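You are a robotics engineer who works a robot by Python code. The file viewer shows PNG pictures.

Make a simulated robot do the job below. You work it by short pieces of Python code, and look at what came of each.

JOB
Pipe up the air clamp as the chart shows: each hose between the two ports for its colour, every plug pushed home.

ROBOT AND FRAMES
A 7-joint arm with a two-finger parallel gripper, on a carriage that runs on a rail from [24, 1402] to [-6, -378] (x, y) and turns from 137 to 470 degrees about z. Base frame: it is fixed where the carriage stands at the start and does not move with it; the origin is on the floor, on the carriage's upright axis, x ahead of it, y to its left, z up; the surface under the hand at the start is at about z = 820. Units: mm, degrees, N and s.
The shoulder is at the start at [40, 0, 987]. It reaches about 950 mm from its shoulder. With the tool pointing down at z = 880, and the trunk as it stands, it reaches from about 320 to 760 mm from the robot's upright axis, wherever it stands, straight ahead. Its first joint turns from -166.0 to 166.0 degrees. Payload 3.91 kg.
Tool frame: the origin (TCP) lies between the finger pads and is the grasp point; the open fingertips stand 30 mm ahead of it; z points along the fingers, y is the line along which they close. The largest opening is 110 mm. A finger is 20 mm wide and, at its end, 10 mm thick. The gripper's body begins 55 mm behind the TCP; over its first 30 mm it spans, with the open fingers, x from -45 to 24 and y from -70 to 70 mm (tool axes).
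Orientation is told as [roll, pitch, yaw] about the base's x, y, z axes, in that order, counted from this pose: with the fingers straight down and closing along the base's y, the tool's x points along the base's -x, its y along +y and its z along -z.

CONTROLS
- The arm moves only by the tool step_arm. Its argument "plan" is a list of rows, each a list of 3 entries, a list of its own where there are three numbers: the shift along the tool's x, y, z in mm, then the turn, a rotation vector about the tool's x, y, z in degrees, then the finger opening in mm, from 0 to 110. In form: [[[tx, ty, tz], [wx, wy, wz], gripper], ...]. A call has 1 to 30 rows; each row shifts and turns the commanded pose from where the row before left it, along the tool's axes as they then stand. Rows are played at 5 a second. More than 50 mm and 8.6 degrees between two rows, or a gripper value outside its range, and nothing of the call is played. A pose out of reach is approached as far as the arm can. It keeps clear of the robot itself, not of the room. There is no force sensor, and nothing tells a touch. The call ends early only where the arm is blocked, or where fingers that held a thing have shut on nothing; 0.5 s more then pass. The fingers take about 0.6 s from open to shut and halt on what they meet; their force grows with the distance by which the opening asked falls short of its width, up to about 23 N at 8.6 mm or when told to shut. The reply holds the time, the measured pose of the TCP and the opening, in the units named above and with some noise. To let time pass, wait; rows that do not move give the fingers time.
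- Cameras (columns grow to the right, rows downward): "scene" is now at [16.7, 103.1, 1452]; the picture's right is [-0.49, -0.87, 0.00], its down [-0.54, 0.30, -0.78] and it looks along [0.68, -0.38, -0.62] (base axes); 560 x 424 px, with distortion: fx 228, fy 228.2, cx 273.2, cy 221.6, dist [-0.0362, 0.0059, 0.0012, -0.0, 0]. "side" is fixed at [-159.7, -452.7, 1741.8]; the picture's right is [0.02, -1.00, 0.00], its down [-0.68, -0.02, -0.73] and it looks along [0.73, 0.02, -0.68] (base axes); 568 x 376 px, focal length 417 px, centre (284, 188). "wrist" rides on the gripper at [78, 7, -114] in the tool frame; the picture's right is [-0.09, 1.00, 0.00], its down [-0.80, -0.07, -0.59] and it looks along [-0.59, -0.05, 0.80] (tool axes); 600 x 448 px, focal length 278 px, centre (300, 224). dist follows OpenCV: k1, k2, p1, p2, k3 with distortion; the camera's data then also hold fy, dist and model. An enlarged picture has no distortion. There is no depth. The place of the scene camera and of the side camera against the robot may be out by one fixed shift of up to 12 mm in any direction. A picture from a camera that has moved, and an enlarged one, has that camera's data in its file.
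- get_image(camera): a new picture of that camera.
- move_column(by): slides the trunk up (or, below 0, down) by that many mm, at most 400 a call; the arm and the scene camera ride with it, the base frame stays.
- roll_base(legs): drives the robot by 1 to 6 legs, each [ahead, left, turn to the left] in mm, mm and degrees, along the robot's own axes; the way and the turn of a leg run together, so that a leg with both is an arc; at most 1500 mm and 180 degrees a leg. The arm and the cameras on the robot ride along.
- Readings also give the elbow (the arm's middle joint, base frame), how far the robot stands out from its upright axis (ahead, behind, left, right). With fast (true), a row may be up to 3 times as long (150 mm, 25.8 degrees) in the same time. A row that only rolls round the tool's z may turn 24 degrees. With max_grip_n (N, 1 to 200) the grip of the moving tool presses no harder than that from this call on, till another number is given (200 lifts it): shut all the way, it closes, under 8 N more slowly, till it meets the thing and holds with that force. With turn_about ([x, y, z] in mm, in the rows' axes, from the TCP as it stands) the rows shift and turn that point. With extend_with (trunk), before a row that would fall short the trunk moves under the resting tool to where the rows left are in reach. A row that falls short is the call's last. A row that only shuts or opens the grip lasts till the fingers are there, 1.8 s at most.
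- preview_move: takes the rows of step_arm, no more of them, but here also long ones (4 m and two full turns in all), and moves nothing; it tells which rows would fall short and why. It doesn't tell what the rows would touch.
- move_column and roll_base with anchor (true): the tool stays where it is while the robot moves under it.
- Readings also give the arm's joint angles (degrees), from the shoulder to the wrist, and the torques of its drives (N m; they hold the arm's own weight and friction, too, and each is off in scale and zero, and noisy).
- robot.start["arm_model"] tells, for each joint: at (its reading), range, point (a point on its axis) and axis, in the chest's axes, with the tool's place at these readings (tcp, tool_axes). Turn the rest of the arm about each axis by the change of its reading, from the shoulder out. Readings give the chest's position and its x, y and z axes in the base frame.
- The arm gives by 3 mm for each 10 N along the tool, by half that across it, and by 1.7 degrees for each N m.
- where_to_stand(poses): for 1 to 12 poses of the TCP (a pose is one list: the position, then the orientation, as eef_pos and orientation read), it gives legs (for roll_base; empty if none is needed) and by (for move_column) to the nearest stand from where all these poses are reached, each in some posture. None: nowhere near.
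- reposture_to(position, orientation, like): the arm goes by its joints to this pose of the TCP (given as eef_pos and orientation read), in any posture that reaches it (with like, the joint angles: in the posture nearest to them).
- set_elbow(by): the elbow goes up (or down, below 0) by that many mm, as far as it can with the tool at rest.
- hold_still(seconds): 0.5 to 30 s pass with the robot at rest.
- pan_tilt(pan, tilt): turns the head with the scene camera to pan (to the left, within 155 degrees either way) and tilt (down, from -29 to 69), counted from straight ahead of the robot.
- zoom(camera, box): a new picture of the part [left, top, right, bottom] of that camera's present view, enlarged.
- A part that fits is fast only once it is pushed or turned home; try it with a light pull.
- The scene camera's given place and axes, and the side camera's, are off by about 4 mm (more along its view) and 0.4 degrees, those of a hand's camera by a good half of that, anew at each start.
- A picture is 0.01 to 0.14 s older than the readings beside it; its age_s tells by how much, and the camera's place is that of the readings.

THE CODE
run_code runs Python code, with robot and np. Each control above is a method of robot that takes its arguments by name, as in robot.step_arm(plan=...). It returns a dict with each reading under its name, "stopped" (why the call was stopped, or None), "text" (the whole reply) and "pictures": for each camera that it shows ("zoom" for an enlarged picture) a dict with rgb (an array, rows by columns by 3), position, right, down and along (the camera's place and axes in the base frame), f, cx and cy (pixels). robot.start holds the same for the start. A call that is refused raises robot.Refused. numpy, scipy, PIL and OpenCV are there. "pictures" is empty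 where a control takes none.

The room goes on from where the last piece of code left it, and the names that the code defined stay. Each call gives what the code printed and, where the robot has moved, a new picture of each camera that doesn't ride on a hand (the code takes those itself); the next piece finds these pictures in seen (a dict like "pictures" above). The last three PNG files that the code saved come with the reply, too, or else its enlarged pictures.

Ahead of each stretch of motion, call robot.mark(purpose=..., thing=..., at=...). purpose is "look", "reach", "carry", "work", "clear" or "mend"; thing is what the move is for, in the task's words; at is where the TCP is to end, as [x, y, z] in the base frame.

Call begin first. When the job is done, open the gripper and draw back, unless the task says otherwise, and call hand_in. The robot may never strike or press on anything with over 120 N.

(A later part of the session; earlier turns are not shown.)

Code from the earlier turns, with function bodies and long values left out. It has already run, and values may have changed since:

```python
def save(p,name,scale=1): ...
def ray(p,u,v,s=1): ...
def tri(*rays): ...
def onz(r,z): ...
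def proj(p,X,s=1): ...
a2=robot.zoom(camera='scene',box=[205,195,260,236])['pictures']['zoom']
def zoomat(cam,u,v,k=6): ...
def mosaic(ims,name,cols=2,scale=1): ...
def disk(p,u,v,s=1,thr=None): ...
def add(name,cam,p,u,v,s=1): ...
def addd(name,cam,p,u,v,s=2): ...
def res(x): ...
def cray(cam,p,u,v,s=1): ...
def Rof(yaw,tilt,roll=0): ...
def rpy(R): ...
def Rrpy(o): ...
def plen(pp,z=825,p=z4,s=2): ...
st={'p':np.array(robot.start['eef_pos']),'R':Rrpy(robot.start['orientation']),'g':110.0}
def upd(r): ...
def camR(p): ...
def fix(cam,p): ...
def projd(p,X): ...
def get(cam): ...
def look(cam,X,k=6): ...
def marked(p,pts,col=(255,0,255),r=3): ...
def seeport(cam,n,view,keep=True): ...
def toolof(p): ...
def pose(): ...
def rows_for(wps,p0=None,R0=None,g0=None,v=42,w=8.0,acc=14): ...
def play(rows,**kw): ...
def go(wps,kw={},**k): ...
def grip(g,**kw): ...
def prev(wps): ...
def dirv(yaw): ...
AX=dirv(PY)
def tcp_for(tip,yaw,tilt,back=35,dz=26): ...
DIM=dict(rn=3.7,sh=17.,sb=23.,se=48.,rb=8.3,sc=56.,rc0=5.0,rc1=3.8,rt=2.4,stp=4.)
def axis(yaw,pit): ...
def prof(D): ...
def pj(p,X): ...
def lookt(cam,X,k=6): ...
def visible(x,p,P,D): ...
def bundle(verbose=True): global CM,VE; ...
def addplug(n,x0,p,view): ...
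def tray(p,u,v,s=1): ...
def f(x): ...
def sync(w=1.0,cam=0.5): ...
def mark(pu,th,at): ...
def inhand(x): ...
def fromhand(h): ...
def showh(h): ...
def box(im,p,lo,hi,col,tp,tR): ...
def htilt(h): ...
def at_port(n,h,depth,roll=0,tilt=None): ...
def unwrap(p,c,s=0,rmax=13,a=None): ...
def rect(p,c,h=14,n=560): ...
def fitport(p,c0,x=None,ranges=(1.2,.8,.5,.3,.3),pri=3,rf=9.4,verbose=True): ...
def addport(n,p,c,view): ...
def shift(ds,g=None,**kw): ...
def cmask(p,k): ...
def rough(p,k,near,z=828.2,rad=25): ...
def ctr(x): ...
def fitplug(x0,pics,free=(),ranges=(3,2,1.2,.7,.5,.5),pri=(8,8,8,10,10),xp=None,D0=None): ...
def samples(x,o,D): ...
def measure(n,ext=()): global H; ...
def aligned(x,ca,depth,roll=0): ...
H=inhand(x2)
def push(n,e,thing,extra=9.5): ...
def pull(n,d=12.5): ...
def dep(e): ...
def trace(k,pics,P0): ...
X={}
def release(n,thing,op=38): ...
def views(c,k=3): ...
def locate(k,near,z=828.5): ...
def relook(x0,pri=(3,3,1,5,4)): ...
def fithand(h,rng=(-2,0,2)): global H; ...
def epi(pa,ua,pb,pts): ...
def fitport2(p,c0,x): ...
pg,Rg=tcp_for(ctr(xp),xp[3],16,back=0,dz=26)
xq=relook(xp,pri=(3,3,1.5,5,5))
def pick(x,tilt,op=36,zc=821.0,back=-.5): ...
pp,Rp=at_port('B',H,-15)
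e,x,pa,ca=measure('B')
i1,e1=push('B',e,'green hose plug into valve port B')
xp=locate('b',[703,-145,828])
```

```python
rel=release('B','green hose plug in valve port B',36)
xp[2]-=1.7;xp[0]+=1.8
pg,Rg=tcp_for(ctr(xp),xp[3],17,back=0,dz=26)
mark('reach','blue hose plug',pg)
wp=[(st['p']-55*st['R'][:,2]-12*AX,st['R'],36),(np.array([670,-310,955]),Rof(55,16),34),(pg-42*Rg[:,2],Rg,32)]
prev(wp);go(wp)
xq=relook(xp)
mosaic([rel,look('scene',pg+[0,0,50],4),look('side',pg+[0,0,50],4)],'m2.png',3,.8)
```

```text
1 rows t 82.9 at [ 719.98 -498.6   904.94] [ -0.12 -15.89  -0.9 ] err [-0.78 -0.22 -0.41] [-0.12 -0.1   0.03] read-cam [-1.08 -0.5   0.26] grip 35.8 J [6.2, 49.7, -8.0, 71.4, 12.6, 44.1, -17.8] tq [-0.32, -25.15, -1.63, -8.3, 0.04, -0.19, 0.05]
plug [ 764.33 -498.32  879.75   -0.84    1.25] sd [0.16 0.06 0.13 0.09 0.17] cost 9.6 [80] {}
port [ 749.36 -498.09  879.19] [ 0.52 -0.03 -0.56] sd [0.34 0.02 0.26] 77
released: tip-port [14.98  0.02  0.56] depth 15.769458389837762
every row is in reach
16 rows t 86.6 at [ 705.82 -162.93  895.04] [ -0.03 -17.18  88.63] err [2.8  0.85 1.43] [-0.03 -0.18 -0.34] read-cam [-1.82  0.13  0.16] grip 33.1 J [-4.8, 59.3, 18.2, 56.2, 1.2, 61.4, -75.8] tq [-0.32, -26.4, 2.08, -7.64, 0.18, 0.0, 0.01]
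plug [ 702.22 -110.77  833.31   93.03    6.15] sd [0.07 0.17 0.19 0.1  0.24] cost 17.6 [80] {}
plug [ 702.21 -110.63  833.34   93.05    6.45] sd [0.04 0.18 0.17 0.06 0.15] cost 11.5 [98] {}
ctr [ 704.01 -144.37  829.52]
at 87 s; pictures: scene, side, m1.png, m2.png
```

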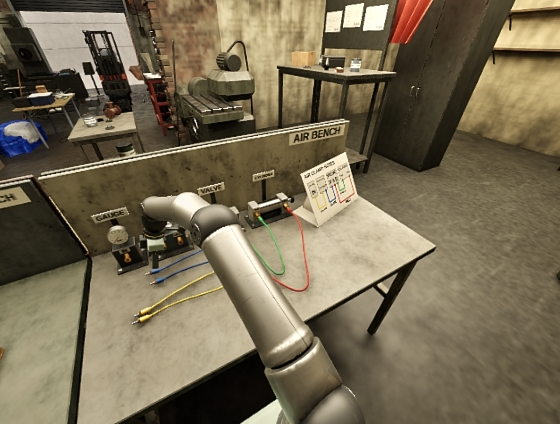

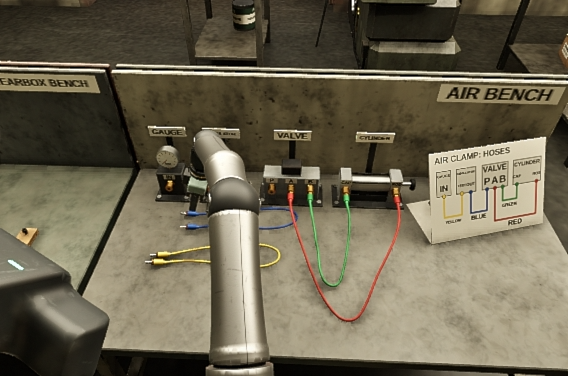

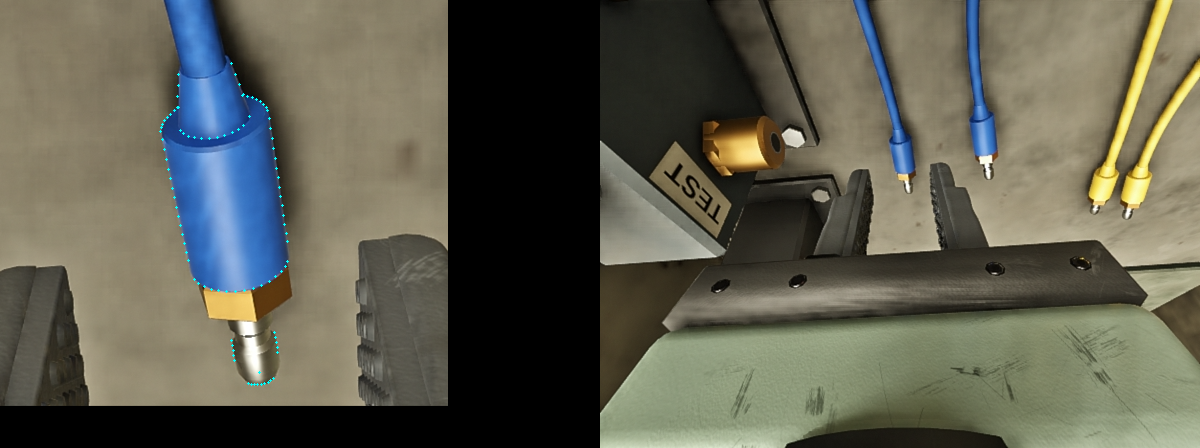

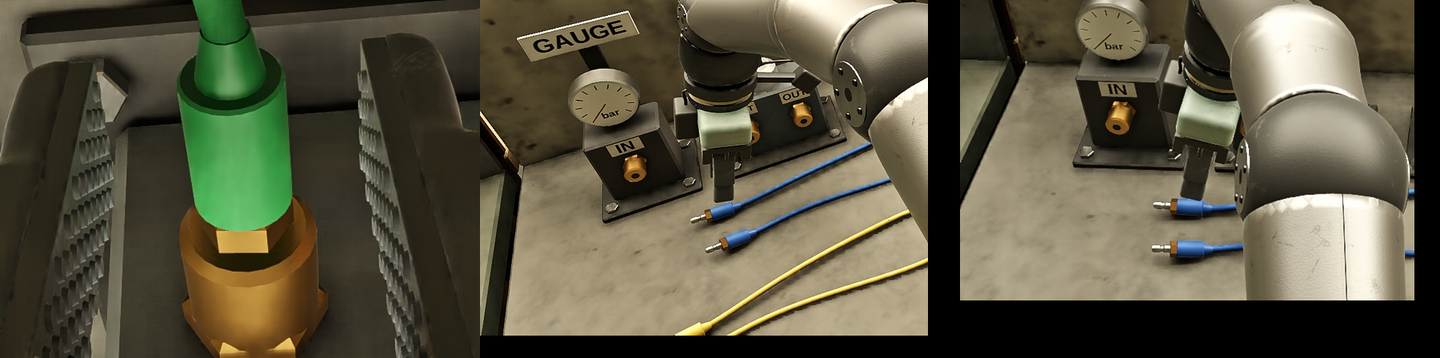

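```python
w=get('wrist')
for u,v in [(106,266),(501,240),(63,328),(546,298)]:
    o,d=tray(w,u,v);print('z=-55',o+d*(-55-o[2])/d[2],'x=24',o+d*(24-o[0])/d[0])
print('reg corner',tri(ray(w,125,250),ray(fix('scene',a2),783,137,2)))
pg,Rg=tcp_for(ctr(xq),91.5,18,back=-.5,dz=25.5)
for xx in(-24,24): print(pg+Rg@[xx,-60,-55])
```

```text
z=-55 [ 22.56 -55.61 -55.  ] x=24 [ 24.   -53.95 -56.58]
z=-55 [ 22.41  57.31 -55.  ] x=24 [ 24.    55.8  -56.74]
z=-55 [ -6.07 -86.6  -55.  ] x=24 [ 24.   -52.59 -76.52]
z=-55 [ -4.53  80.61 -55.  ] x=24 [ 24.    54.21 -75.8 ]
reg corner (array([ 782.83, -172.56,  916.05]), [0.3, 0.3])
[ 764.03 -144.35  913.5 ]
[ 765.23 -189.99  898.66]
at 87 s; pictures: none, as the robot has not moved
```

```python
xg=xq.copy();xg[3]=92;xg[:3]=ctr(xq)+34*axis(92,xq[4])
pick(xg,19,op=32)
pp,Rp=at_port('P',H,-15)
mark('carry','blue hose plug to valve port P',pp)
wp=[(st['p']+[-22,22,60],st['R'],0),(np.array([620,-140,1020]),Rof(60,16),0),(np.array([570,-250,1090]),Rof(5,14),0)]
prev(wp);go(wp,v=32,w=7,acc=10)
mosaic([look('scene',[560,-280,860],2.5),look('side',[560,-280,860],2.5)],'m1.png',2,1)
```

```text
4 rows t 87.9 at [ 703.69 -150.91  853.73] [  0.18 -18.76  92.15] err [-0.59  1.01  0.82] [0.18 0.24 0.15] read-cam [ 0.01 -1.69 -1.73] grip 33.1 J [-4.7, 63.7, 19.6, 55.1, 1.0, 59.2, -79.9] tq [-0.8, -27.28, 2.58, -8.02, 0.34, -0.06, 0.07]
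1 rows t 88.4 at [ 703.82 -150.81  853.63] [  0.17 -18.76  92.15] err [-0.46  1.11  0.72] [0.17 0.24 0.15] read-cam [-0.02 -1.69 -1.73] grip 13.8 J [-4.7, 63.7, 19.6, 55.1, 1.0, 59.1, -79.9] tq [-0.21, -27.06, 2.68, -7.84, 0.33, -0.02, 0.04]
plug [ 701.3  -109.64  833.97   92.58    6.54] sd [0.05 0.18 0.13 0.07 0.15] cost 8.1 [62] {}

in hand tip [-32.72   0.88  31.88] ctr [ 0.51  0.65 24.68] tilt 12.23 side 0.4
every row is in reach
19 rows t 92.5 at [ 569.61 -248.62 1090.22] [ -0.31 -13.94   5.45] err [-0.39  1.38  0.22] [-0.31  0.06  0.45] read-cam [-0.01 -0.98 -0.32] grip 13.8 J [-19.7, 18.2, -6.9, 93.6, 0.0, 54.7, 7.8] tq [0.31, -17.89, -0.6, -8.13, 0.06, -0.25, -0.03]
at 93 s; pictures: scene, side, m0.png, m1.png
```

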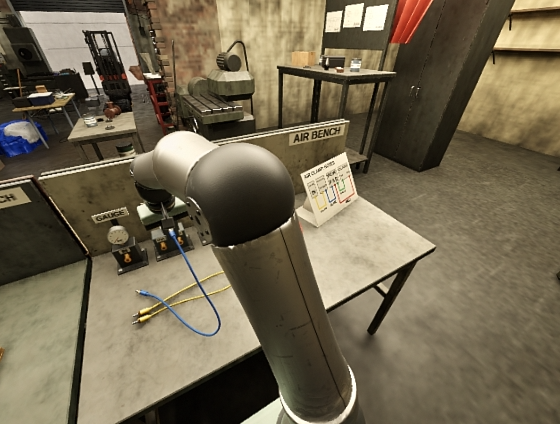

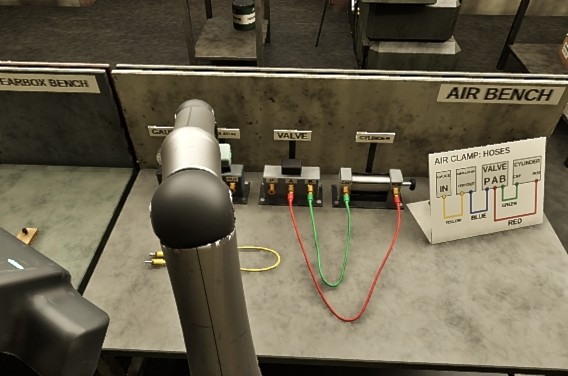

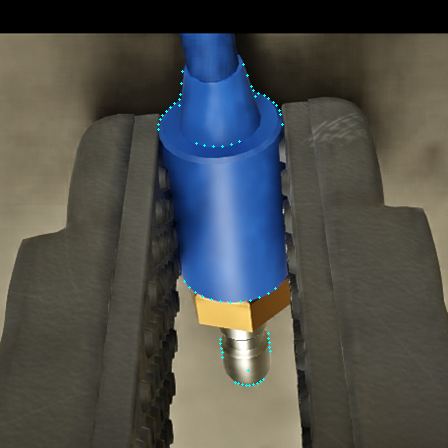

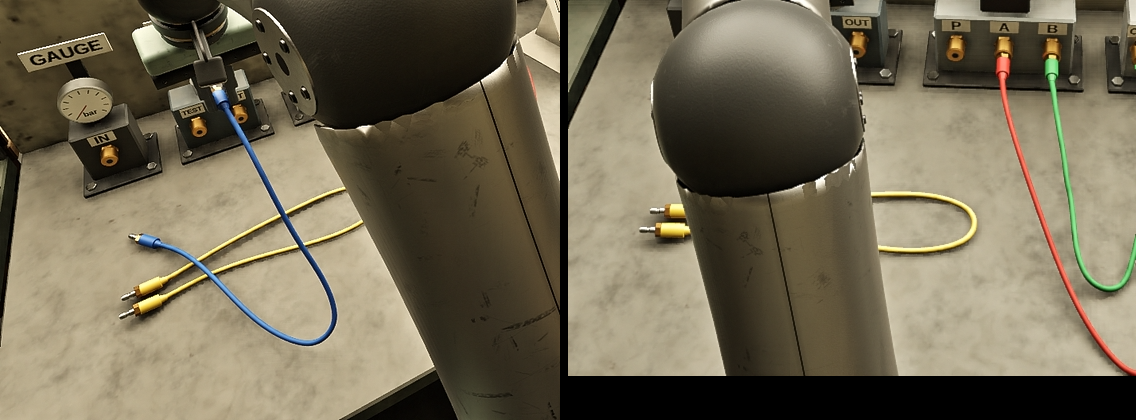

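```python
sync()
go([(pp+[-35,15,40],Rof(0,htilt(H)),0),(pp,Rp,0)],v=36,acc=12)
fithand(H,(-1,0,1));e,x,pa,ca=measure('P')
```

```text
11 rows t 95.3 at [ 696.41 -382.57  904.58] [ -0.06 -12.25  -1.23] err [-0.71 -0.12 -0.31] [-0.06 -0.02 -0.3 ] read-cam [ 1.59 -0.73  0.12] grip 13.8 J [-3.9, 46.1, -7.0, 77.8, 7.1, 44.2, -4.1] tq [-0.55, -25.33, -1.05, -7.6, 0.0, -0.26, 0.04]
plug [ 735.34 -382.53  880.36   -0.78    0.24] sd [0.17 0.05 0.14 0.07 0.16] cost 10.5 [63] {}

in hand tip [-32.89   0.9   31.93] ctr [ 0.36  0.63 24.85] tilt 12.01 side 0.47
plug [ 735.49 -382.5   880.22   -0.73    0.34] sd [0.17 0.05 0.14 0.07 0.16] cost 10.7 [63] {}
in hand tip [-33.01   0.94  32.09] ctr [ 0.26  0.64 25.08] tilt 11.91 side 0.51
port [ 750.26 -381.01  879.34] [-0.6   1.43 -1.33] sd [0.51 0.06 0.38] 49
TIP-PORT (ax,lat,up) [-14.75  -1.73   0.88] depth -13.6
at 95 s; pictures: scene, side, m0.png, m1.png
```

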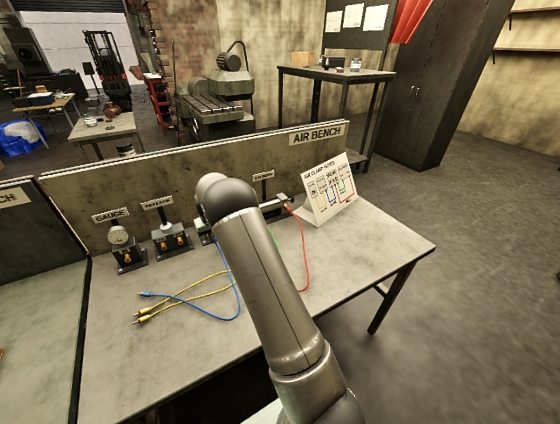

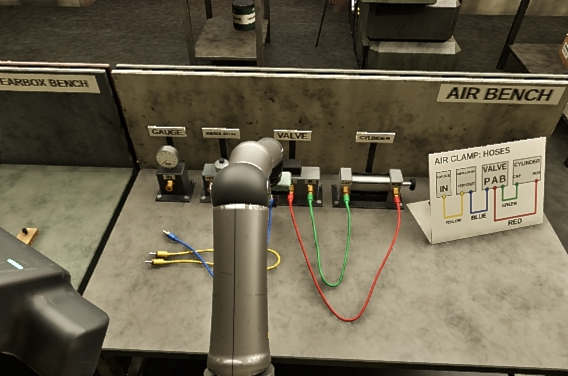

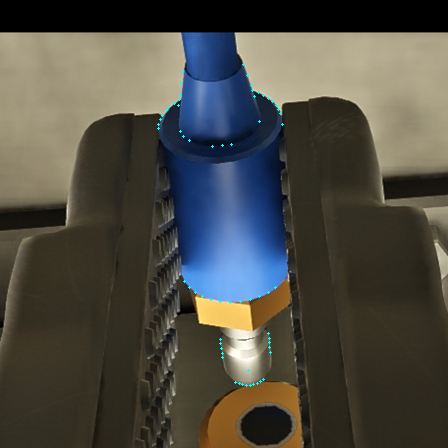

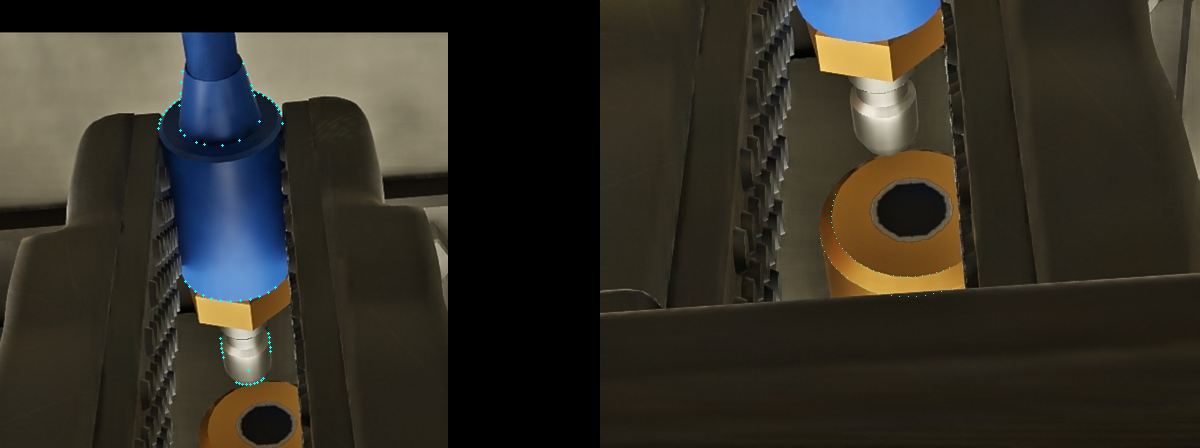

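```python
e[2]*=.8
i1,e1=push('P',e,'blue hose plug into valve port P')
if dep(e1)>14.3:
    i2,e2=pull('P',12.5);mosaic([i1,i2],'m1.png',2,1)
xp=locate('b',onz(ray(get('side'),172,236),828))
```

```text
8 rows t 97.2 at [ 728.4  -382.65  905.19] [  0.02 -10.87  -1.29] err [-9.   -1.27  1.01] [ 0.02  1.36 -0.36] read-cam [ 1.7   0.35 -0.69] grip 13.8 J [-3.3, 52.3, -6.9, 66.0, 7.0, 51.4, -3.4] tq [0.96, -26.58, -1.53, -14.5, 0.03, -4.99, 0.04]
plug [ 766.   -382.82  880.31   -1.19   -0.26] sd [0.13 0.14 0.17 0.18 0.2 ] cost 14.6 [50] {}
in hand tip [-32.24   0.66  31.52] ctr [ 1.12  0.6  24.96] tilt 11.12 side 0.1
port [ 749.71 -382.41  881.06] [-1.15  0.03  0.4 ] sd [0.64 0.07 0.6 ] 36
TIP-PORT (ax,lat,up) [16.3  -0.15 -0.75] depth 15.4
2 rows t 97.9 at [ 728.19 -382.5   904.  ] [ -0.08 -12.65  -1.22] err [ 3.29 -1.32 -0.18] [-0.08 -0.43 -0.29] read-cam [ 0.71 -0.6  -0.2 ] grip 13.7 J [-3.4, 50.7, -6.8, 69.1, 7.0, 47.9, -3.6] tq [0.65, -25.81, -1.58, -5.09, -0.22, 1.72, 0.0]
plug [ 766.39 -382.73  880.68   -1.2     1.86] sd [0.14 0.13 0.16 0.16 0.18] cost 7.3 [50] {}
in hand tip [-32.16   0.62  31.12] ctr [ 1.24  0.6  24.75] tilt 10.79 side 0.03
port [ 749.99 -382.23  881.17] [-0.87  0.21  0.5 ] sd [0.65 0.07 0.57] 36
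TIP-PORT (ax,lat,up) [16.4  -0.24 -0.49] depth 15.8
plug [624.35 -72.37 830.31  66.11   3.37] sd [0.62 0.24 0.76 0.5  0.66] cost 18.3 [79, 80] {}
ctr [ 610.61 -103.41  828.31]
at 98 s; pictures: scene, side, m1.png, m2.png
```

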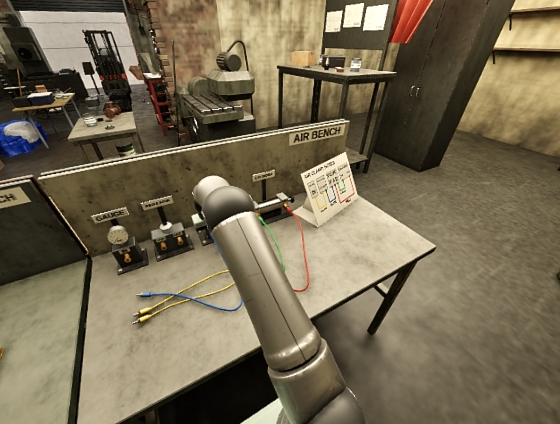

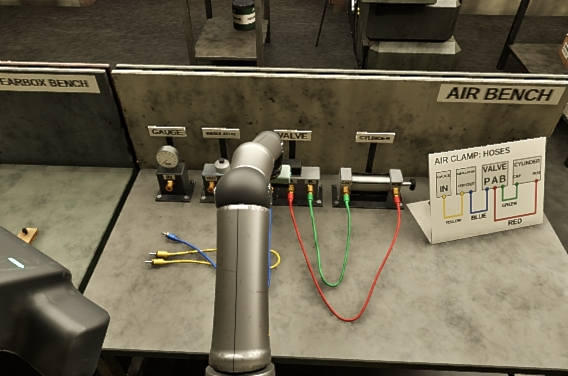

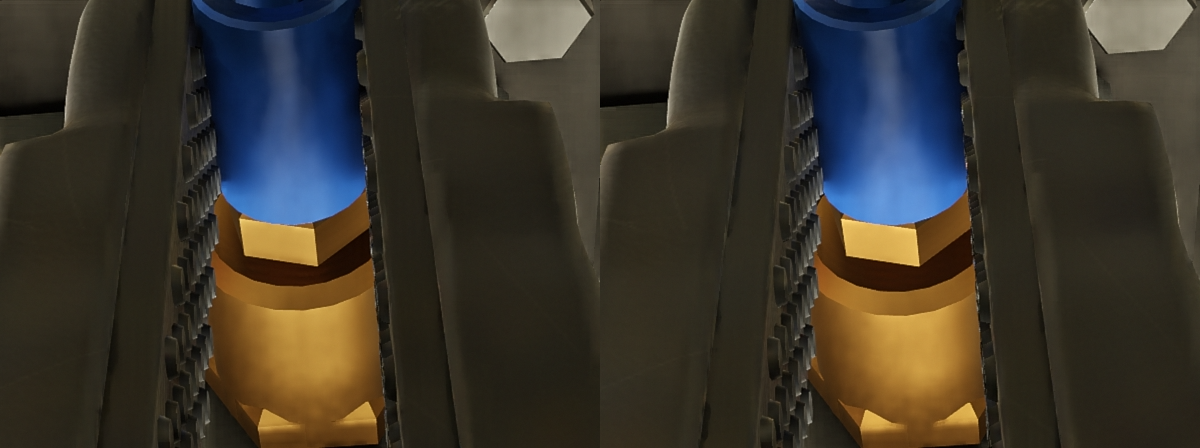

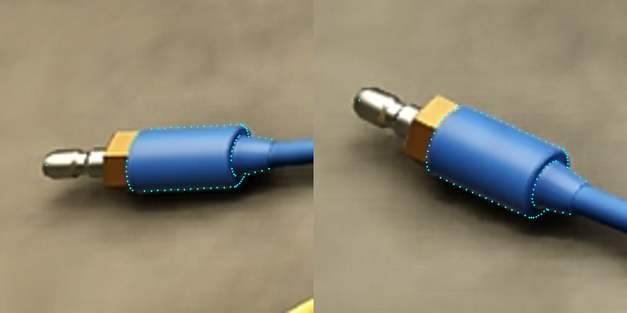

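```python
rel=release('P','blue hose plug in valve port P',36)
xp=locate('b',ctr(xp))
pg,Rg=tcp_for(ctr(xp),xp[3],19,back=0,dz=26)
mark('reach','second blue hose plug',pg)
wp=[(st['p']-55*st['R'][:,2]-12*AX,st['R'],36),(np.array([635,-220,945]),Rof(48,17),36),(pg-42*Rg[:,2],Rg,36)]
prev(wp);go(wp)
xq=relook(xp)
```

```text
1 rows t 99.1 at [ 723.98 -380.74  903.59] [  0.24 -12.1   -1.27] err [-0.91  0.43 -0.59] [ 0.24  0.13 -0.34] read-cam [0.72 0.04 0.31] grip 35.6 J [-3.4, 50.5, -6.7, 69.6, 7.1, 48.1, -3.6] tq [-0.4, -26.13, -1.18, -7.9, -0.09, -0.26, 0.02]
plug [ 765.72 -381.86  880.5    -1.05    1.52] sd [0.14 0.06 0.14 0.09 0.21] cost 12.4 [80] {}
port [ 750.48 -381.61  879.98] [ 0.26  0.   -0.52] sd [0.31 0.03 0.26] 73
released: tip-port [15.24 -0.01  0.52] depth 15.877406230328264
plug [623.66 -72.59 830.66  66.18   3.05] sd [0.6  0.26 0.74 0.52 0.69] cost 24.2 [80, 80] {}
ctr [ 609.95 -103.65  828.85]
every row is in reach
14 rows t 102.3 at [ 601.63 -125.24  893.52] [ -0.11 -18.9   66.09] err [ 0.63 -1.34  0.37] [-0.11  0.1  -0.1 ] read-cam [-0.73  0.14 -1.22] grip 35.6 J [-7.4, 42.3, 17.6, 90.6, 3.3, 35.4, -49.7] tq [0.17, -22.39, 2.38, -6.89, 0.26, -0.25, -0.04]
plug [624.61 -73.22 830.57  65.32   2.46] sd [0.1  0.17 0.18 0.1  0.22] cost 14.3 [80] {}
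plug [624.57 -73.25 830.64  65.35   2.48] sd [0.09 0.18 0.17 0.06 0.13] cost 8.2 [99] {}
ctr [ 610.4  -104.12  829.16]
at 102 s; pictures: scene, side, m2.png, m1.png
```

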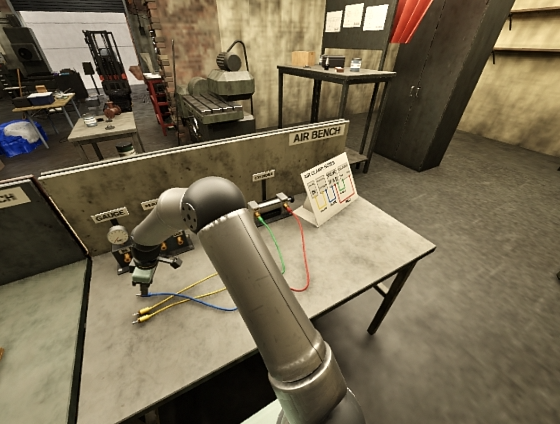

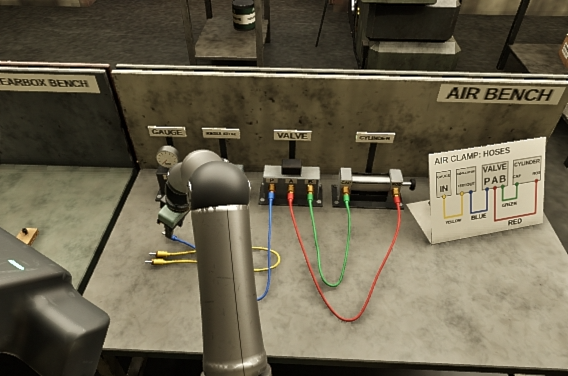

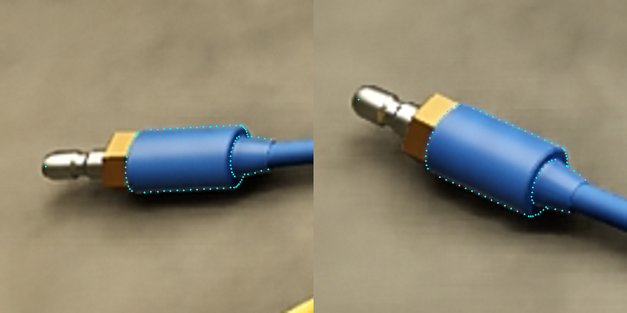

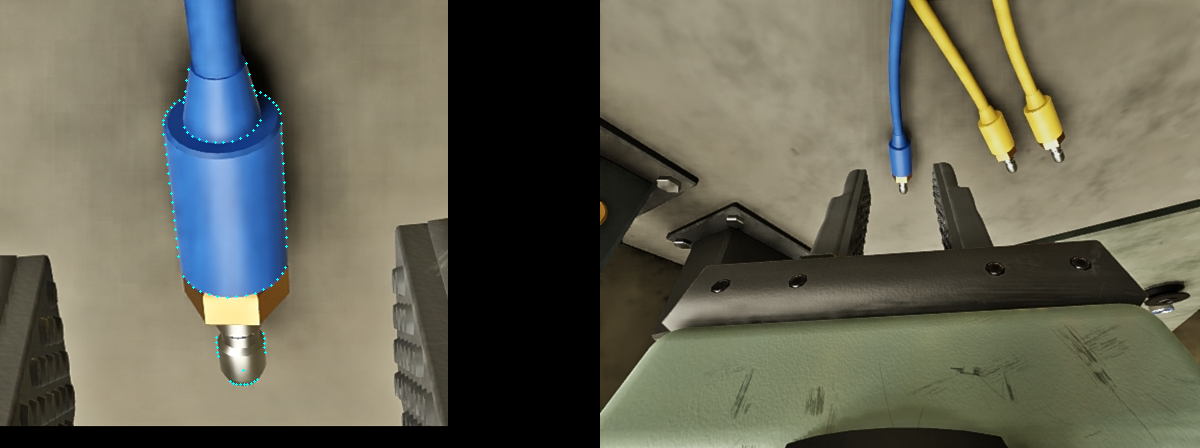

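```python
outs=[]
for n in('yF','yN'):
    p=lookt('wrist',ctr(X[n]),4);x0=rough(p,'y',ctr(X[n]),829);x0[3]=100;x0[:3]=ctr(rough(p,'y',ctr(X[n]),829))+34*axis(100,3);x0[4]=3
    X[n],o,D=fitplug(x0,[p,look('scene',ctr(x0))],pri=(4,4,1.5,8,6),D0=dict(DIM,nip=0));print(n,ctr(X[n]));outs+=o
mosaic(outs,'m2.png',4,.7)
pick(xq,18,op=36)
pp,Rp=at_port('OUT',H,-14)
mark('carry','blue hose plug to regulator OUT port',pp)
go([(st['p']+[6,-6,55],Rof(60,18),0),(pp+[-32,22,22],Rof(6,htilt(H)),0),(pp,Rp,0)],v=38)
fithand(H,(-1,0,1));e,x,pa,ca=measure('OUT')
```

```text
plug [544.3  -57.99 834.77  95.93   9.05] sd [0.09 0.08 0.21 0.13 0.34] cost 32.2 [80, 62] {}
yF [547.77 -91.38 829.42]
plug [515.07 -54.75 837.26  99.09  11.98] sd [0.07 0.07 0.17 0.1  0.26] cost 28.1 [78, 62] {}
yN [520.33 -87.59 830.21]
4 rows t 103.3 at [ 609.   -111.59  851.3 ] [ -0.07 -18.32  65.63] err [ 1.61 -0.91 -1.6 ] [-0.07 -0.32  0.28] read-cam [0.   1.19 0.2 ] grip 35.2 J [-9.8, 47.6, 16.3, 88.0, 2.3, 32.9, -48.2] tq [-0.36, -23.48, 1.61, -6.42, 0.08, -0.32, 0.03]
1 rows t 103.8 at [ 608.85 -110.87  852.43] [ -0.06 -17.91  65.69] err [ 1.46 -0.19 -0.48] [-0.06  0.09  0.33] read-cam [ 0.65  0.37 -0.93] grip 13.6 J [-10.2, 47.6, 15.8, 87.6, 2.1, 33.4, -47.8] tq [-0.65, -22.7, 2.47, -5.28, 0.25, 0.07, 0.03]
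plug [625.11 -72.78 830.29  66.25   2.57] sd [0.09 0.17 0.13 0.06 0.13] cost 6.2 [65] {}

in hand tip [-32.59   0.91  33.8 ] ctr [ 0.19  0.57 24.8 ] tilt 15.35 side 0.58
12 rows t 106.7 at [ 699.37 -261.29  903.21] [ -0.28 -15.49  -0.73] err [ 1.    1.2  -1.41] [-0.28 -0.14  0.2 ] read-cam [ 0.23 -0.21 -0.21] grip 13.6 J [-17.8, 47.0, -11.3, 77.3, 7.5, 41.2, 6.6] tq [0.65, -25.35, -1.13, -7.68, 0.11, -0.33, 0.04]
plug [ 739.99 -260.97  879.27   -0.09    0.27] sd [0.18 0.04 0.14 0.06 0.15] cost 9.2 [63] {}

in hand tip [-32.74   1.    33.91] ctr [ 0.07  0.58 24.99] tilt 15.22 side 0.71
plug [ 739.99 -260.98  879.27   -0.09    0.28] sd [0.2  0.04 0.14 0.06 0.17] cost 8.9 [61] {}
in hand tip [-32.74   1.    33.91] ctr [ 0.07  0.57 24.99] tilt 15.2 side 0.72
port [ 752.03 -261.78  879.54] [-0.74  0.68 -1.12] sd [0.49 0.05 0.33] 50
TIP-PORT (ax,lat,up) [-12.05   0.61  -0.26] depth -12.4
at 107 s; pictures: scene, side, m2.png, m0.png, m1.png
```

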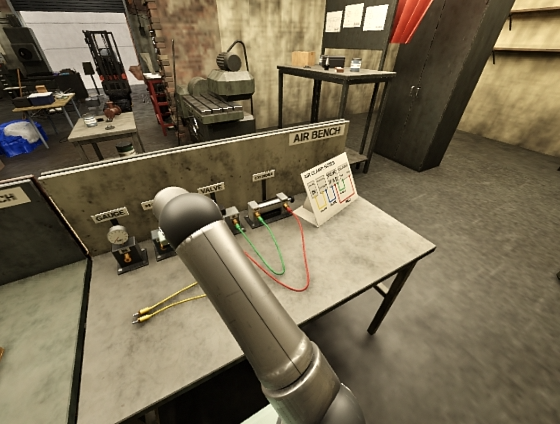

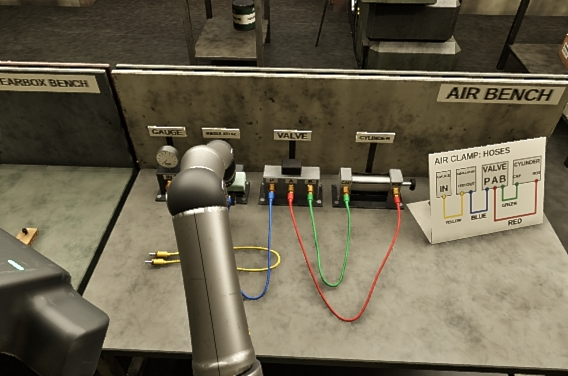

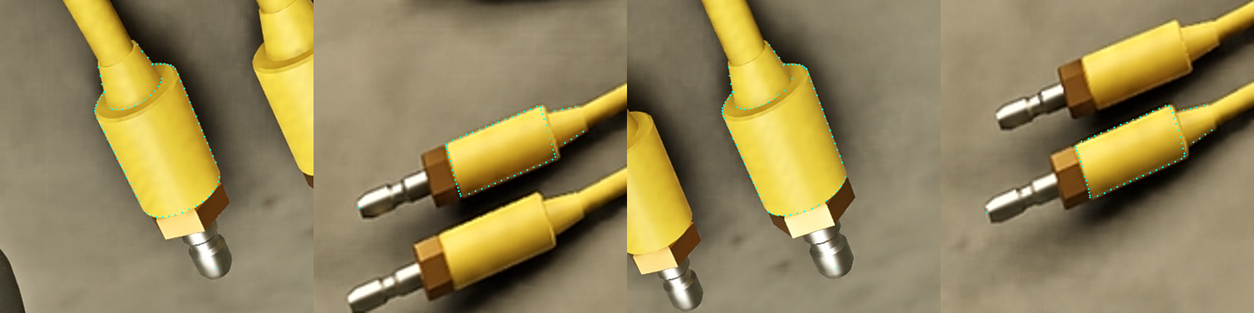

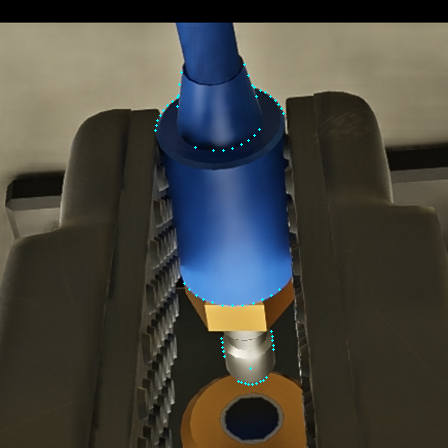

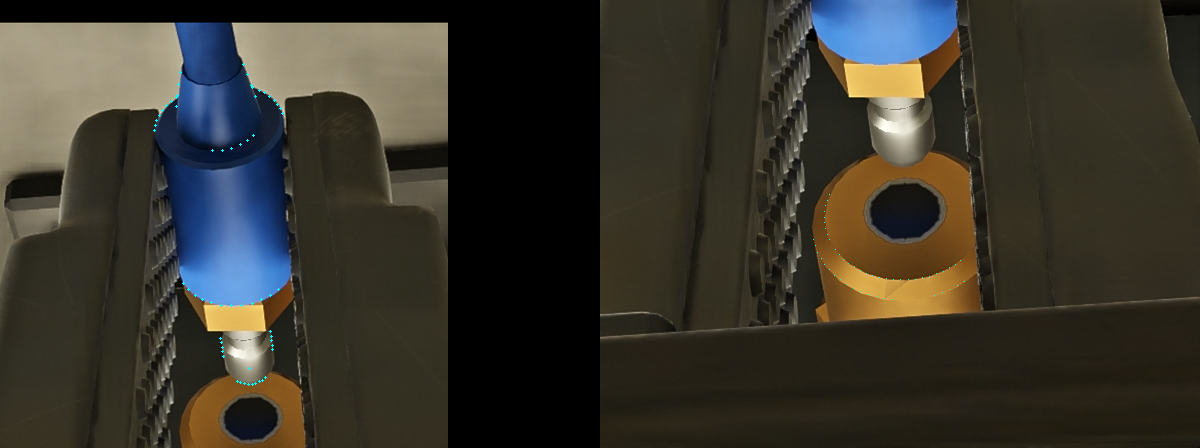

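```python
i1,e1=push('OUT',e,'blue hose plug into regulator OUT port')
if dep(e1)>14.3:
    i2,e2=pull('OUT',12.5);mosaic([i1,i2],'m1.png',2,1)
for n in('yF','yN'):
    xx,o,D=fitplug(X[n],[look('scene',ctr(X[n])),look('side',ctr(X[n]))],pri=(4,4,1,5,1),D0=dict(DIM,nip=0));print(n,ctr(xx),ctr(X[n]))
```

```text
8 rows t 108.6 at [ 728.71 -262.24  904.53] [ -0.21 -14.18  -0.85] err [-7.21  1.48 -0.36] [-0.21  1.17  0.08] read-cam [ 0.59  0.14 -0.73] grip 14.0 J [-16.0, 52.3, -10.8, 66.7, 7.7, 47.8, 6.4] tq [2.44, -27.81, -3.36, -14.99, -0.44, -5.01, 0.03]
plug [ 768.63 -262.19  879.84   -0.59   -0.73] sd [0.15 0.12 0.15 0.16 0.25] cost 11.5 [46] {}
in hand tip [-32.66   0.76  33.72] ctr [ 0.2   0.57 24.97] tilt 14.91 side 0.31
port [ 751.79 -261.85  880.86] [-0.97  0.62  0.2 ] sd [0.68 0.07 0.57] 36
TIP-PORT (ax,lat,up) [16.84 -0.07 -1.02] depth 15.4
2 rows t 109.2 at [ 727.71 -262.43  904.4 ] [  0.01 -15.88  -0.62] err [ 4.3   1.09 -0.49] [ 0.01 -0.53  0.31] read-cam [ 0.89  0.03 -1.6 ] grip 13.9 J [-16.3, 50.9, -10.8, 69.7, 7.7, 44.5, 6.2] tq [0.01, -25.67, -1.96, -5.05, -0.23, 1.62, 0.12]
plug [ 768.28 -262.14  881.11   -0.45    1.3 ] sd [0.15 0.12 0.15 0.16 0.24] cost 9.9 [46] {}
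in hand tip [-32.64   0.71  33.5 ] ctr [ 0.26  0.61 24.94] tilt 14.58 side 0.17
port [ 752.21 -261.9   881.22] [-0.55  0.57  0.56] sd [0.7  0.06 0.54] 37
TIP-PORT (ax,lat,up) [16.07  0.02 -0.12] depth 15.9
plug [543.66 -57.78 833.19  96.42   7.05] sd [0.63 0.24 0.77 0.66 0.71] cost 24.2 [62, 76] {}
yF [547.43 -91.31 829.02] [547.77 -91.38 829.42]
plug [514.52 -54.99 837.37  99.21  11.69] sd [0.62 0.24 0.79 0.72 0.82] cost 17.8 [62, 62] {}
yN [519.85 -87.86 830.48] [520.33 -87.59 830.21]
at 109 s; pictures: scene, side, m1.png
```

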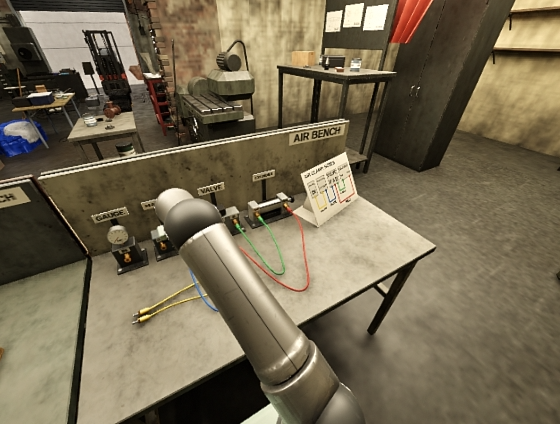

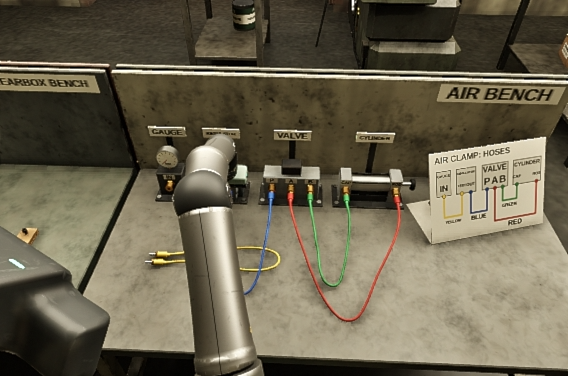

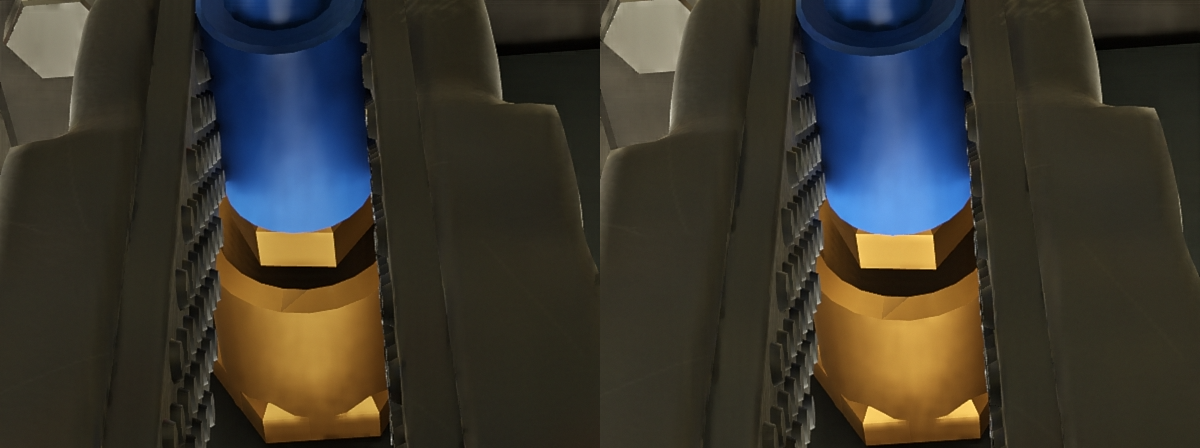

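```python
rel=release('OUT','blue hose plug in regulator OUT port',34)
xp=X['yF']
pg,Rg=tcp_for(ctr(xp)+[1.5,0,0],xp[3]+1,23,back=0,dz=26)
mark('reach','yellow hose plug',pg)
wp=[(st['p']-55*st['R'][:,2]-12*AX,st['R'],34),(np.array([595,-165,940]),Rof(70,20),24),(pg-32*Rg[:,2],Rg,22)]
prev(wp);go(wp)
xq=relook(xp)
```

```text
1 rows t 109.7 at [ 724.65 -263.84  903.19] [  0.13 -15.44  -0.59] err [ 1.24 -0.32 -1.7 ] [ 0.13 -0.1   0.34] read-cam [ 0.05 -0.86 -0.69] grip 33.5 J [-16.1, 50.5, -10.5, 70.4, 7.9, 44.5, 5.9] tq [-0.36, -25.5, -1.78, -8.3, -0.06, -0.17, 0.06]
plug [ 768.62 -262.42  880.08   -0.52    1.14] sd [0.16 0.06 0.13 0.09 0.18] cost 9.5 [80] {}
port [ 753.61 -262.18  879.43] [ 0.49 -0.01 -0.65] sd [0.3  0.02 0.23] 75
released: tip-port [15.01  0.    0.65] depth 15.927878860162355
every row is in reach
17 rows t 113.6 at [ 551.14 -112.19  883.93] [ -0.05 -22.81  96.8 ] err [-0.86  1.69  1.12] [-0.05  0.19 -0.13] read-cam [ 0.26 -0.51 -0.43] grip 23.7 J [0.7, 44.2, 28.7, 94.3, 4.1, 40.0, -80.3] tq [-0.12, -21.08, 3.38, -6.55, 0.29, -0.15, 0.0]
plug [543.83 -58.41 833.22  95.99   6.16] sd [0.07 0.18 0.16 0.09 0.23] cost 18.5 [76] {}
plug [543.85 -58.39 833.22  95.97   6.17] sd [0.04 0.19 0.14 0.06 0.13] cost 8.2 [93] {}
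ctr [547.36 -92.01 829.56]
at 114 s; pictures: scene, side, m1.png
```

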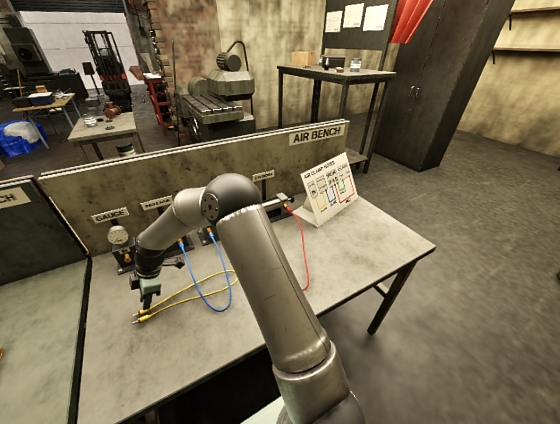

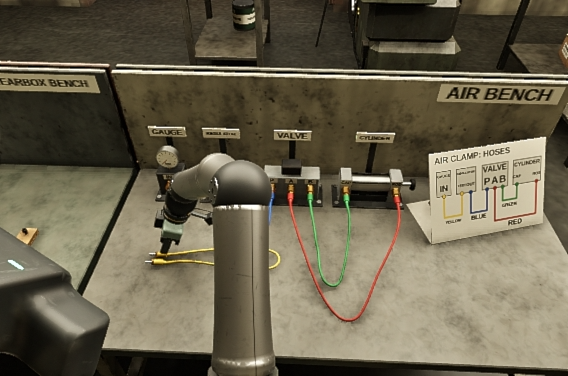

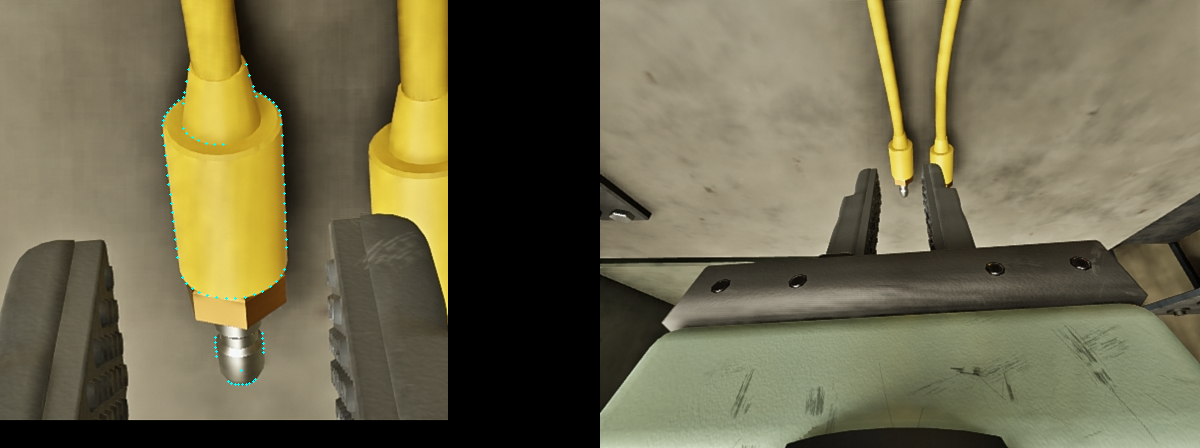

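```python
sync(cam=1.0)
c=ctr(xq);tilt=22;dz=30.3-(c[2]-821.5-10*np.sin(np.radians(tilt)))/np.cos(np.radians(tilt))
pg,Rg=tcp_for(c-3.2*dirv(96.5+90),96.5,tilt,back=0,dz=dz)
go([(pg,Rg,22)],v=16,acc=10);r=grip(0)
fithand((Rg.T@(xq[:3]-pg),Rg.T@axis(xq[3],xq[4])))
assert 12<r['gripper_width']<17
pp,Rp=at_port('TEST',H,-14)
mark('carry','yellow hose plug to regulator TEST port',pp)
wp=[(st['p']+[12,25,55],st['R'],0),(np.array([590,-40,1010]),Rof(70,18),0),(np.array([615,-80,1060]),Rof(15,16),0)]
prev(wp);go(wp,v=32,w=7,acc=10)
mosaic([look('scene',[540,-170,860],2.5),look('side',[540,-170,860],2.5)],'m1.png',2,1)
```

```text
4 rows t 114.7 at [ 551.79 -101.54  852.82] [ -0.04 -22.11  96.12] err [ 0.16 -0.34 -0.52] [-0.04 -0.11 -0.38] read-cam [-0.69 -0.76 -1.82] grip 23.7 J [-1.8, 47.4, 27.2, 93.8, 3.0, 36.8, -78.9] tq [-0.21, -22.62, 3.07, -5.84, 0.2, -0.13, 0.0]
1 rows t 115.3 at [ 551.83 -101.65  852.91] [ -0.06 -22.1   96.13] err [ 0.2  -0.45 -0.43] [-0.06 -0.1  -0.37] read-cam [-0.73 -0.75 -1.81] grip 13.6 J [-1.8, 47.4, 27.2, 93.8, 3.0, 36.8, -78.9] tq [0.25, -21.82, 3.56, -6.1, 0.26, 0.03, 0.05]
plug [546.29 -58.59 833.39  96.67   6.26] sd [0.05 0.2  0.12 0.07 0.16] cost 8.3 [59] {}

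in hand tip [-32.87   0.96  34.41] ctr [-0.17  0.62 25.13] tilt 15.84 side 0.56
every row is in reach
18 rows t 119.3 at [ 615.04  -80.03 1059.46] [ -0.31 -15.78  14.98] err [ 0.04 -0.03 -0.54] [-0.31  0.22 -0.02] read-cam [ 0.66 -0.77 -0.16] grip 13.6 J [-30.5, 34.0, -3.6, 73.9, -1.9, 56.7, 13.4] tq [-0.12, -22.76, -0.34, -8.75, -0.07, -0.24, 0.0]
at 119 s; pictures: scene, side, m0.png, m1.png
```

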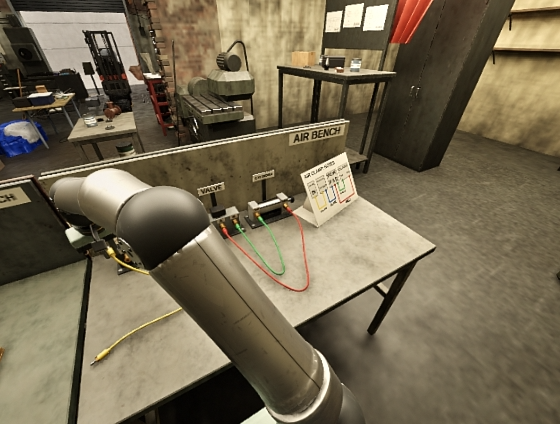

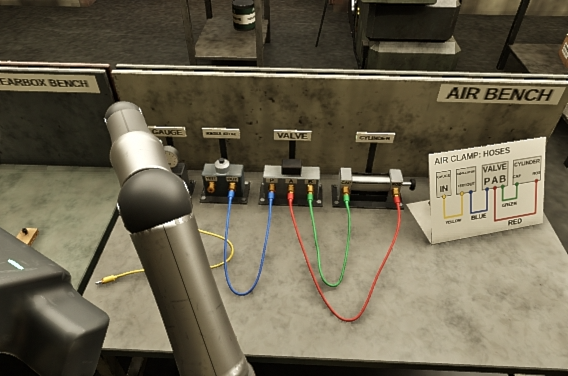

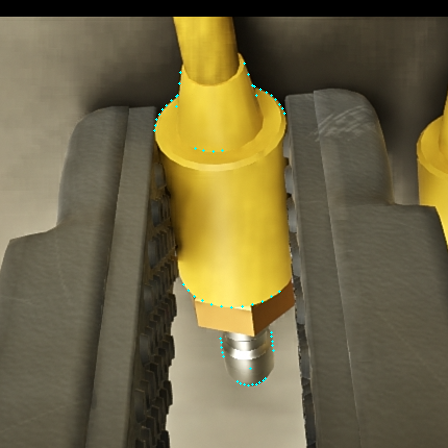

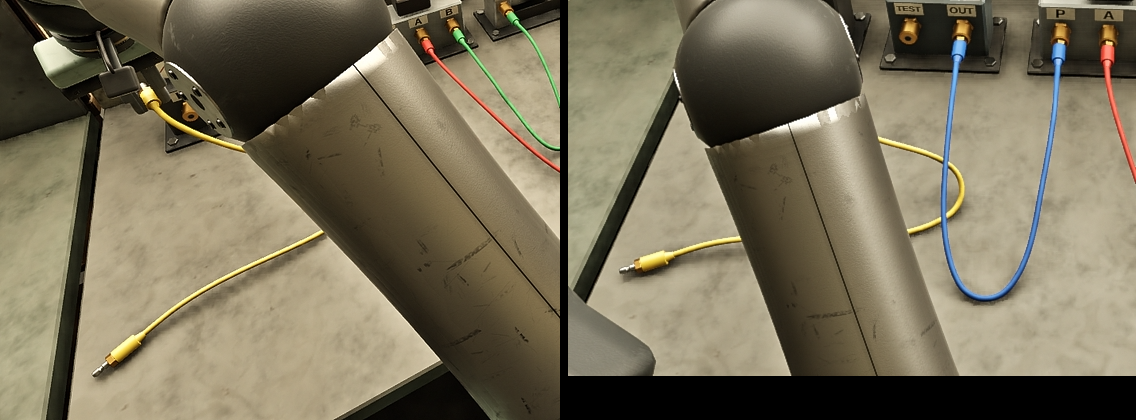

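```python
sync()
go([(pp+[-32,18,40],Rof(0,htilt(H)),0),(pp,Rp,0)],v=34,acc=12)
fithand(H,(-1,0,1));e,x,pa,ca=measure('TEST')
```

```text
9 rows t 121.5 at [ 699.95 -196.97  905.12] [  0.33 -15.85  -0.98] err [1.14 1.51 0.34] [ 0.33 -0.02 -0.05] read-cam [ 0.25 -0.03 -1.02] grip 13.6 J [-20.4, 48.7, -6.8, 73.4, 1.3, 42.8, 16.4] tq [0.52, -25.05, -1.22, -7.69, -0.15, -0.2, -0.03]
plug [ 741.34 -196.63  880.71   -0.47    0.27] sd [0.2  0.05 0.15 0.07 0.17] cost 12.8 [63] {}

in hand tip [-33.46   0.88  34.54] ctr [-0.72  0.67 25.39] tilt 15.61 side 0.36
plug [ 741.16 -196.66  880.45   -0.4     0.38] sd [0.22 0.05 0.16 0.08 0.16] cost 14.3 [63] {}
in hand tip [-33.22   0.84  34.74] ctr [-0.46  0.59 25.65] tilt 15.5 side 0.43
port [ 753.84 -197.28  880.74] [0.01 1.12 0.09] sd [0.5  0.05 0.33] 52
TIP-PORT (ax,lat,up) [-12.68   0.42  -0.29] depth -13.1
at 122 s; pictures: scene, side, m0.png, m1.png
```

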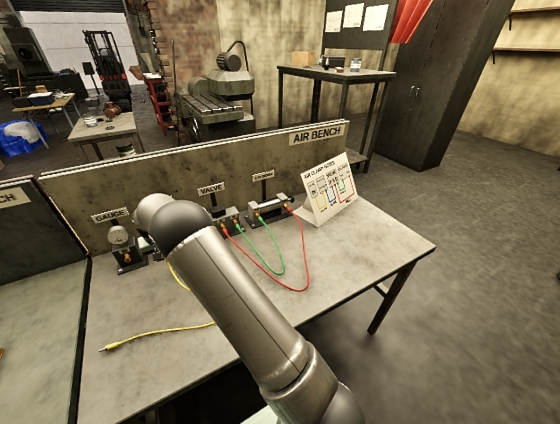

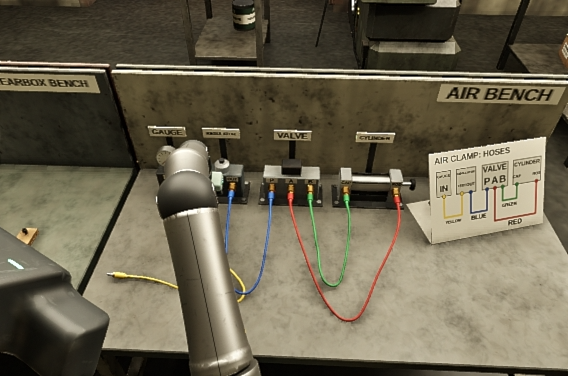

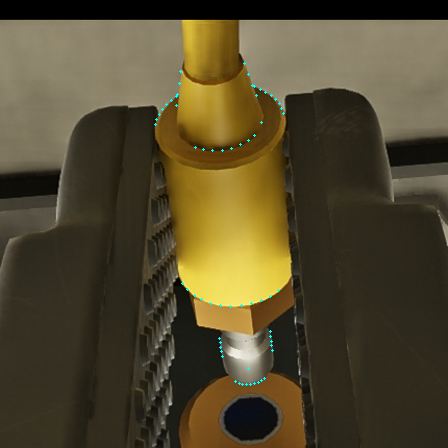

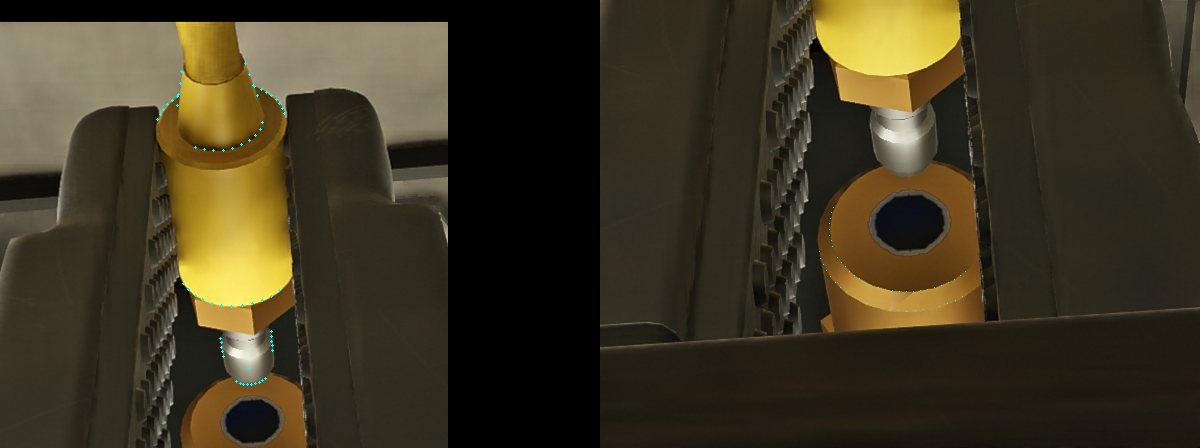

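```python
i1,e1=push('TEST',e,'yellow hose plug into regulator TEST port')
if dep(e1)>14.3:
    i2,e2=pull('TEST',12.5);mosaic([i1,i2],'m1.png',2,1)
```

```text
8 rows t 123.8 at [ 728.56 -198.09  905.58] [  0.43 -14.69  -0.86] err [-8.42  1.41  0.5 ] [0.43 1.14 0.07] read-cam [ 0.14 -0.21 -1.48] grip 13.6 J [-18.6, 54.2, -6.1, 62.6, 1.7, 49.3, 15.2] tq [3.85, -28.5, -3.22, -14.58, -0.77, -5.01, -0.1]
plug [ 769.22 -197.82  880.87   -0.73   -0.29] sd [0.15 0.13 0.16 0.16 0.26] cost 14.2 [47] {}
in hand tip [-33.06   0.62  34.23] ctr [-0.21  0.61 25.44] tilt 14.98 side 0.02
port [ 753.09 -197.51  881.16] [-0.74  0.89  0.51] sd [0.67 0.06 0.55] 37
TIP-PORT (ax,lat,up) [16.14 -0.05 -0.3 ] depth 15.7
2 rows t 124.5 at [ 728.21 -199.99  902.88] [  0.42 -16.21  -0.92] err [ 3.74 -0.68 -2.2 ] [ 0.42 -0.38  0.01] read-cam [0.29 0.69 1.62] grip 13.5 J [-19.1, 52.7, -6.4, 65.7, 1.4, 46.0, 15.5] tq [-0.68, -26.07, -1.09, -5.23, -0.01, 1.58, 0.13]
plug [ 769.36 -199.79  879.54   -0.83    1.59] sd [0.14 0.12 0.15 0.15 0.24] cost 10.8 [49] {}
in hand tip [-32.99   0.61  33.9 ] ctr [-0.09  0.62 25.32] tilt 14.62 side -0.02
port [ 752.47 -199.37  880.2 ] [-1.36 -0.96 -0.45] sd [0.69 0.06 0.53] 36
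TIP-PORT (ax,lat,up) [16.9  -0.15 -0.66] depth 16.0
at 124 s; pictures: scene, side, m1.png
```

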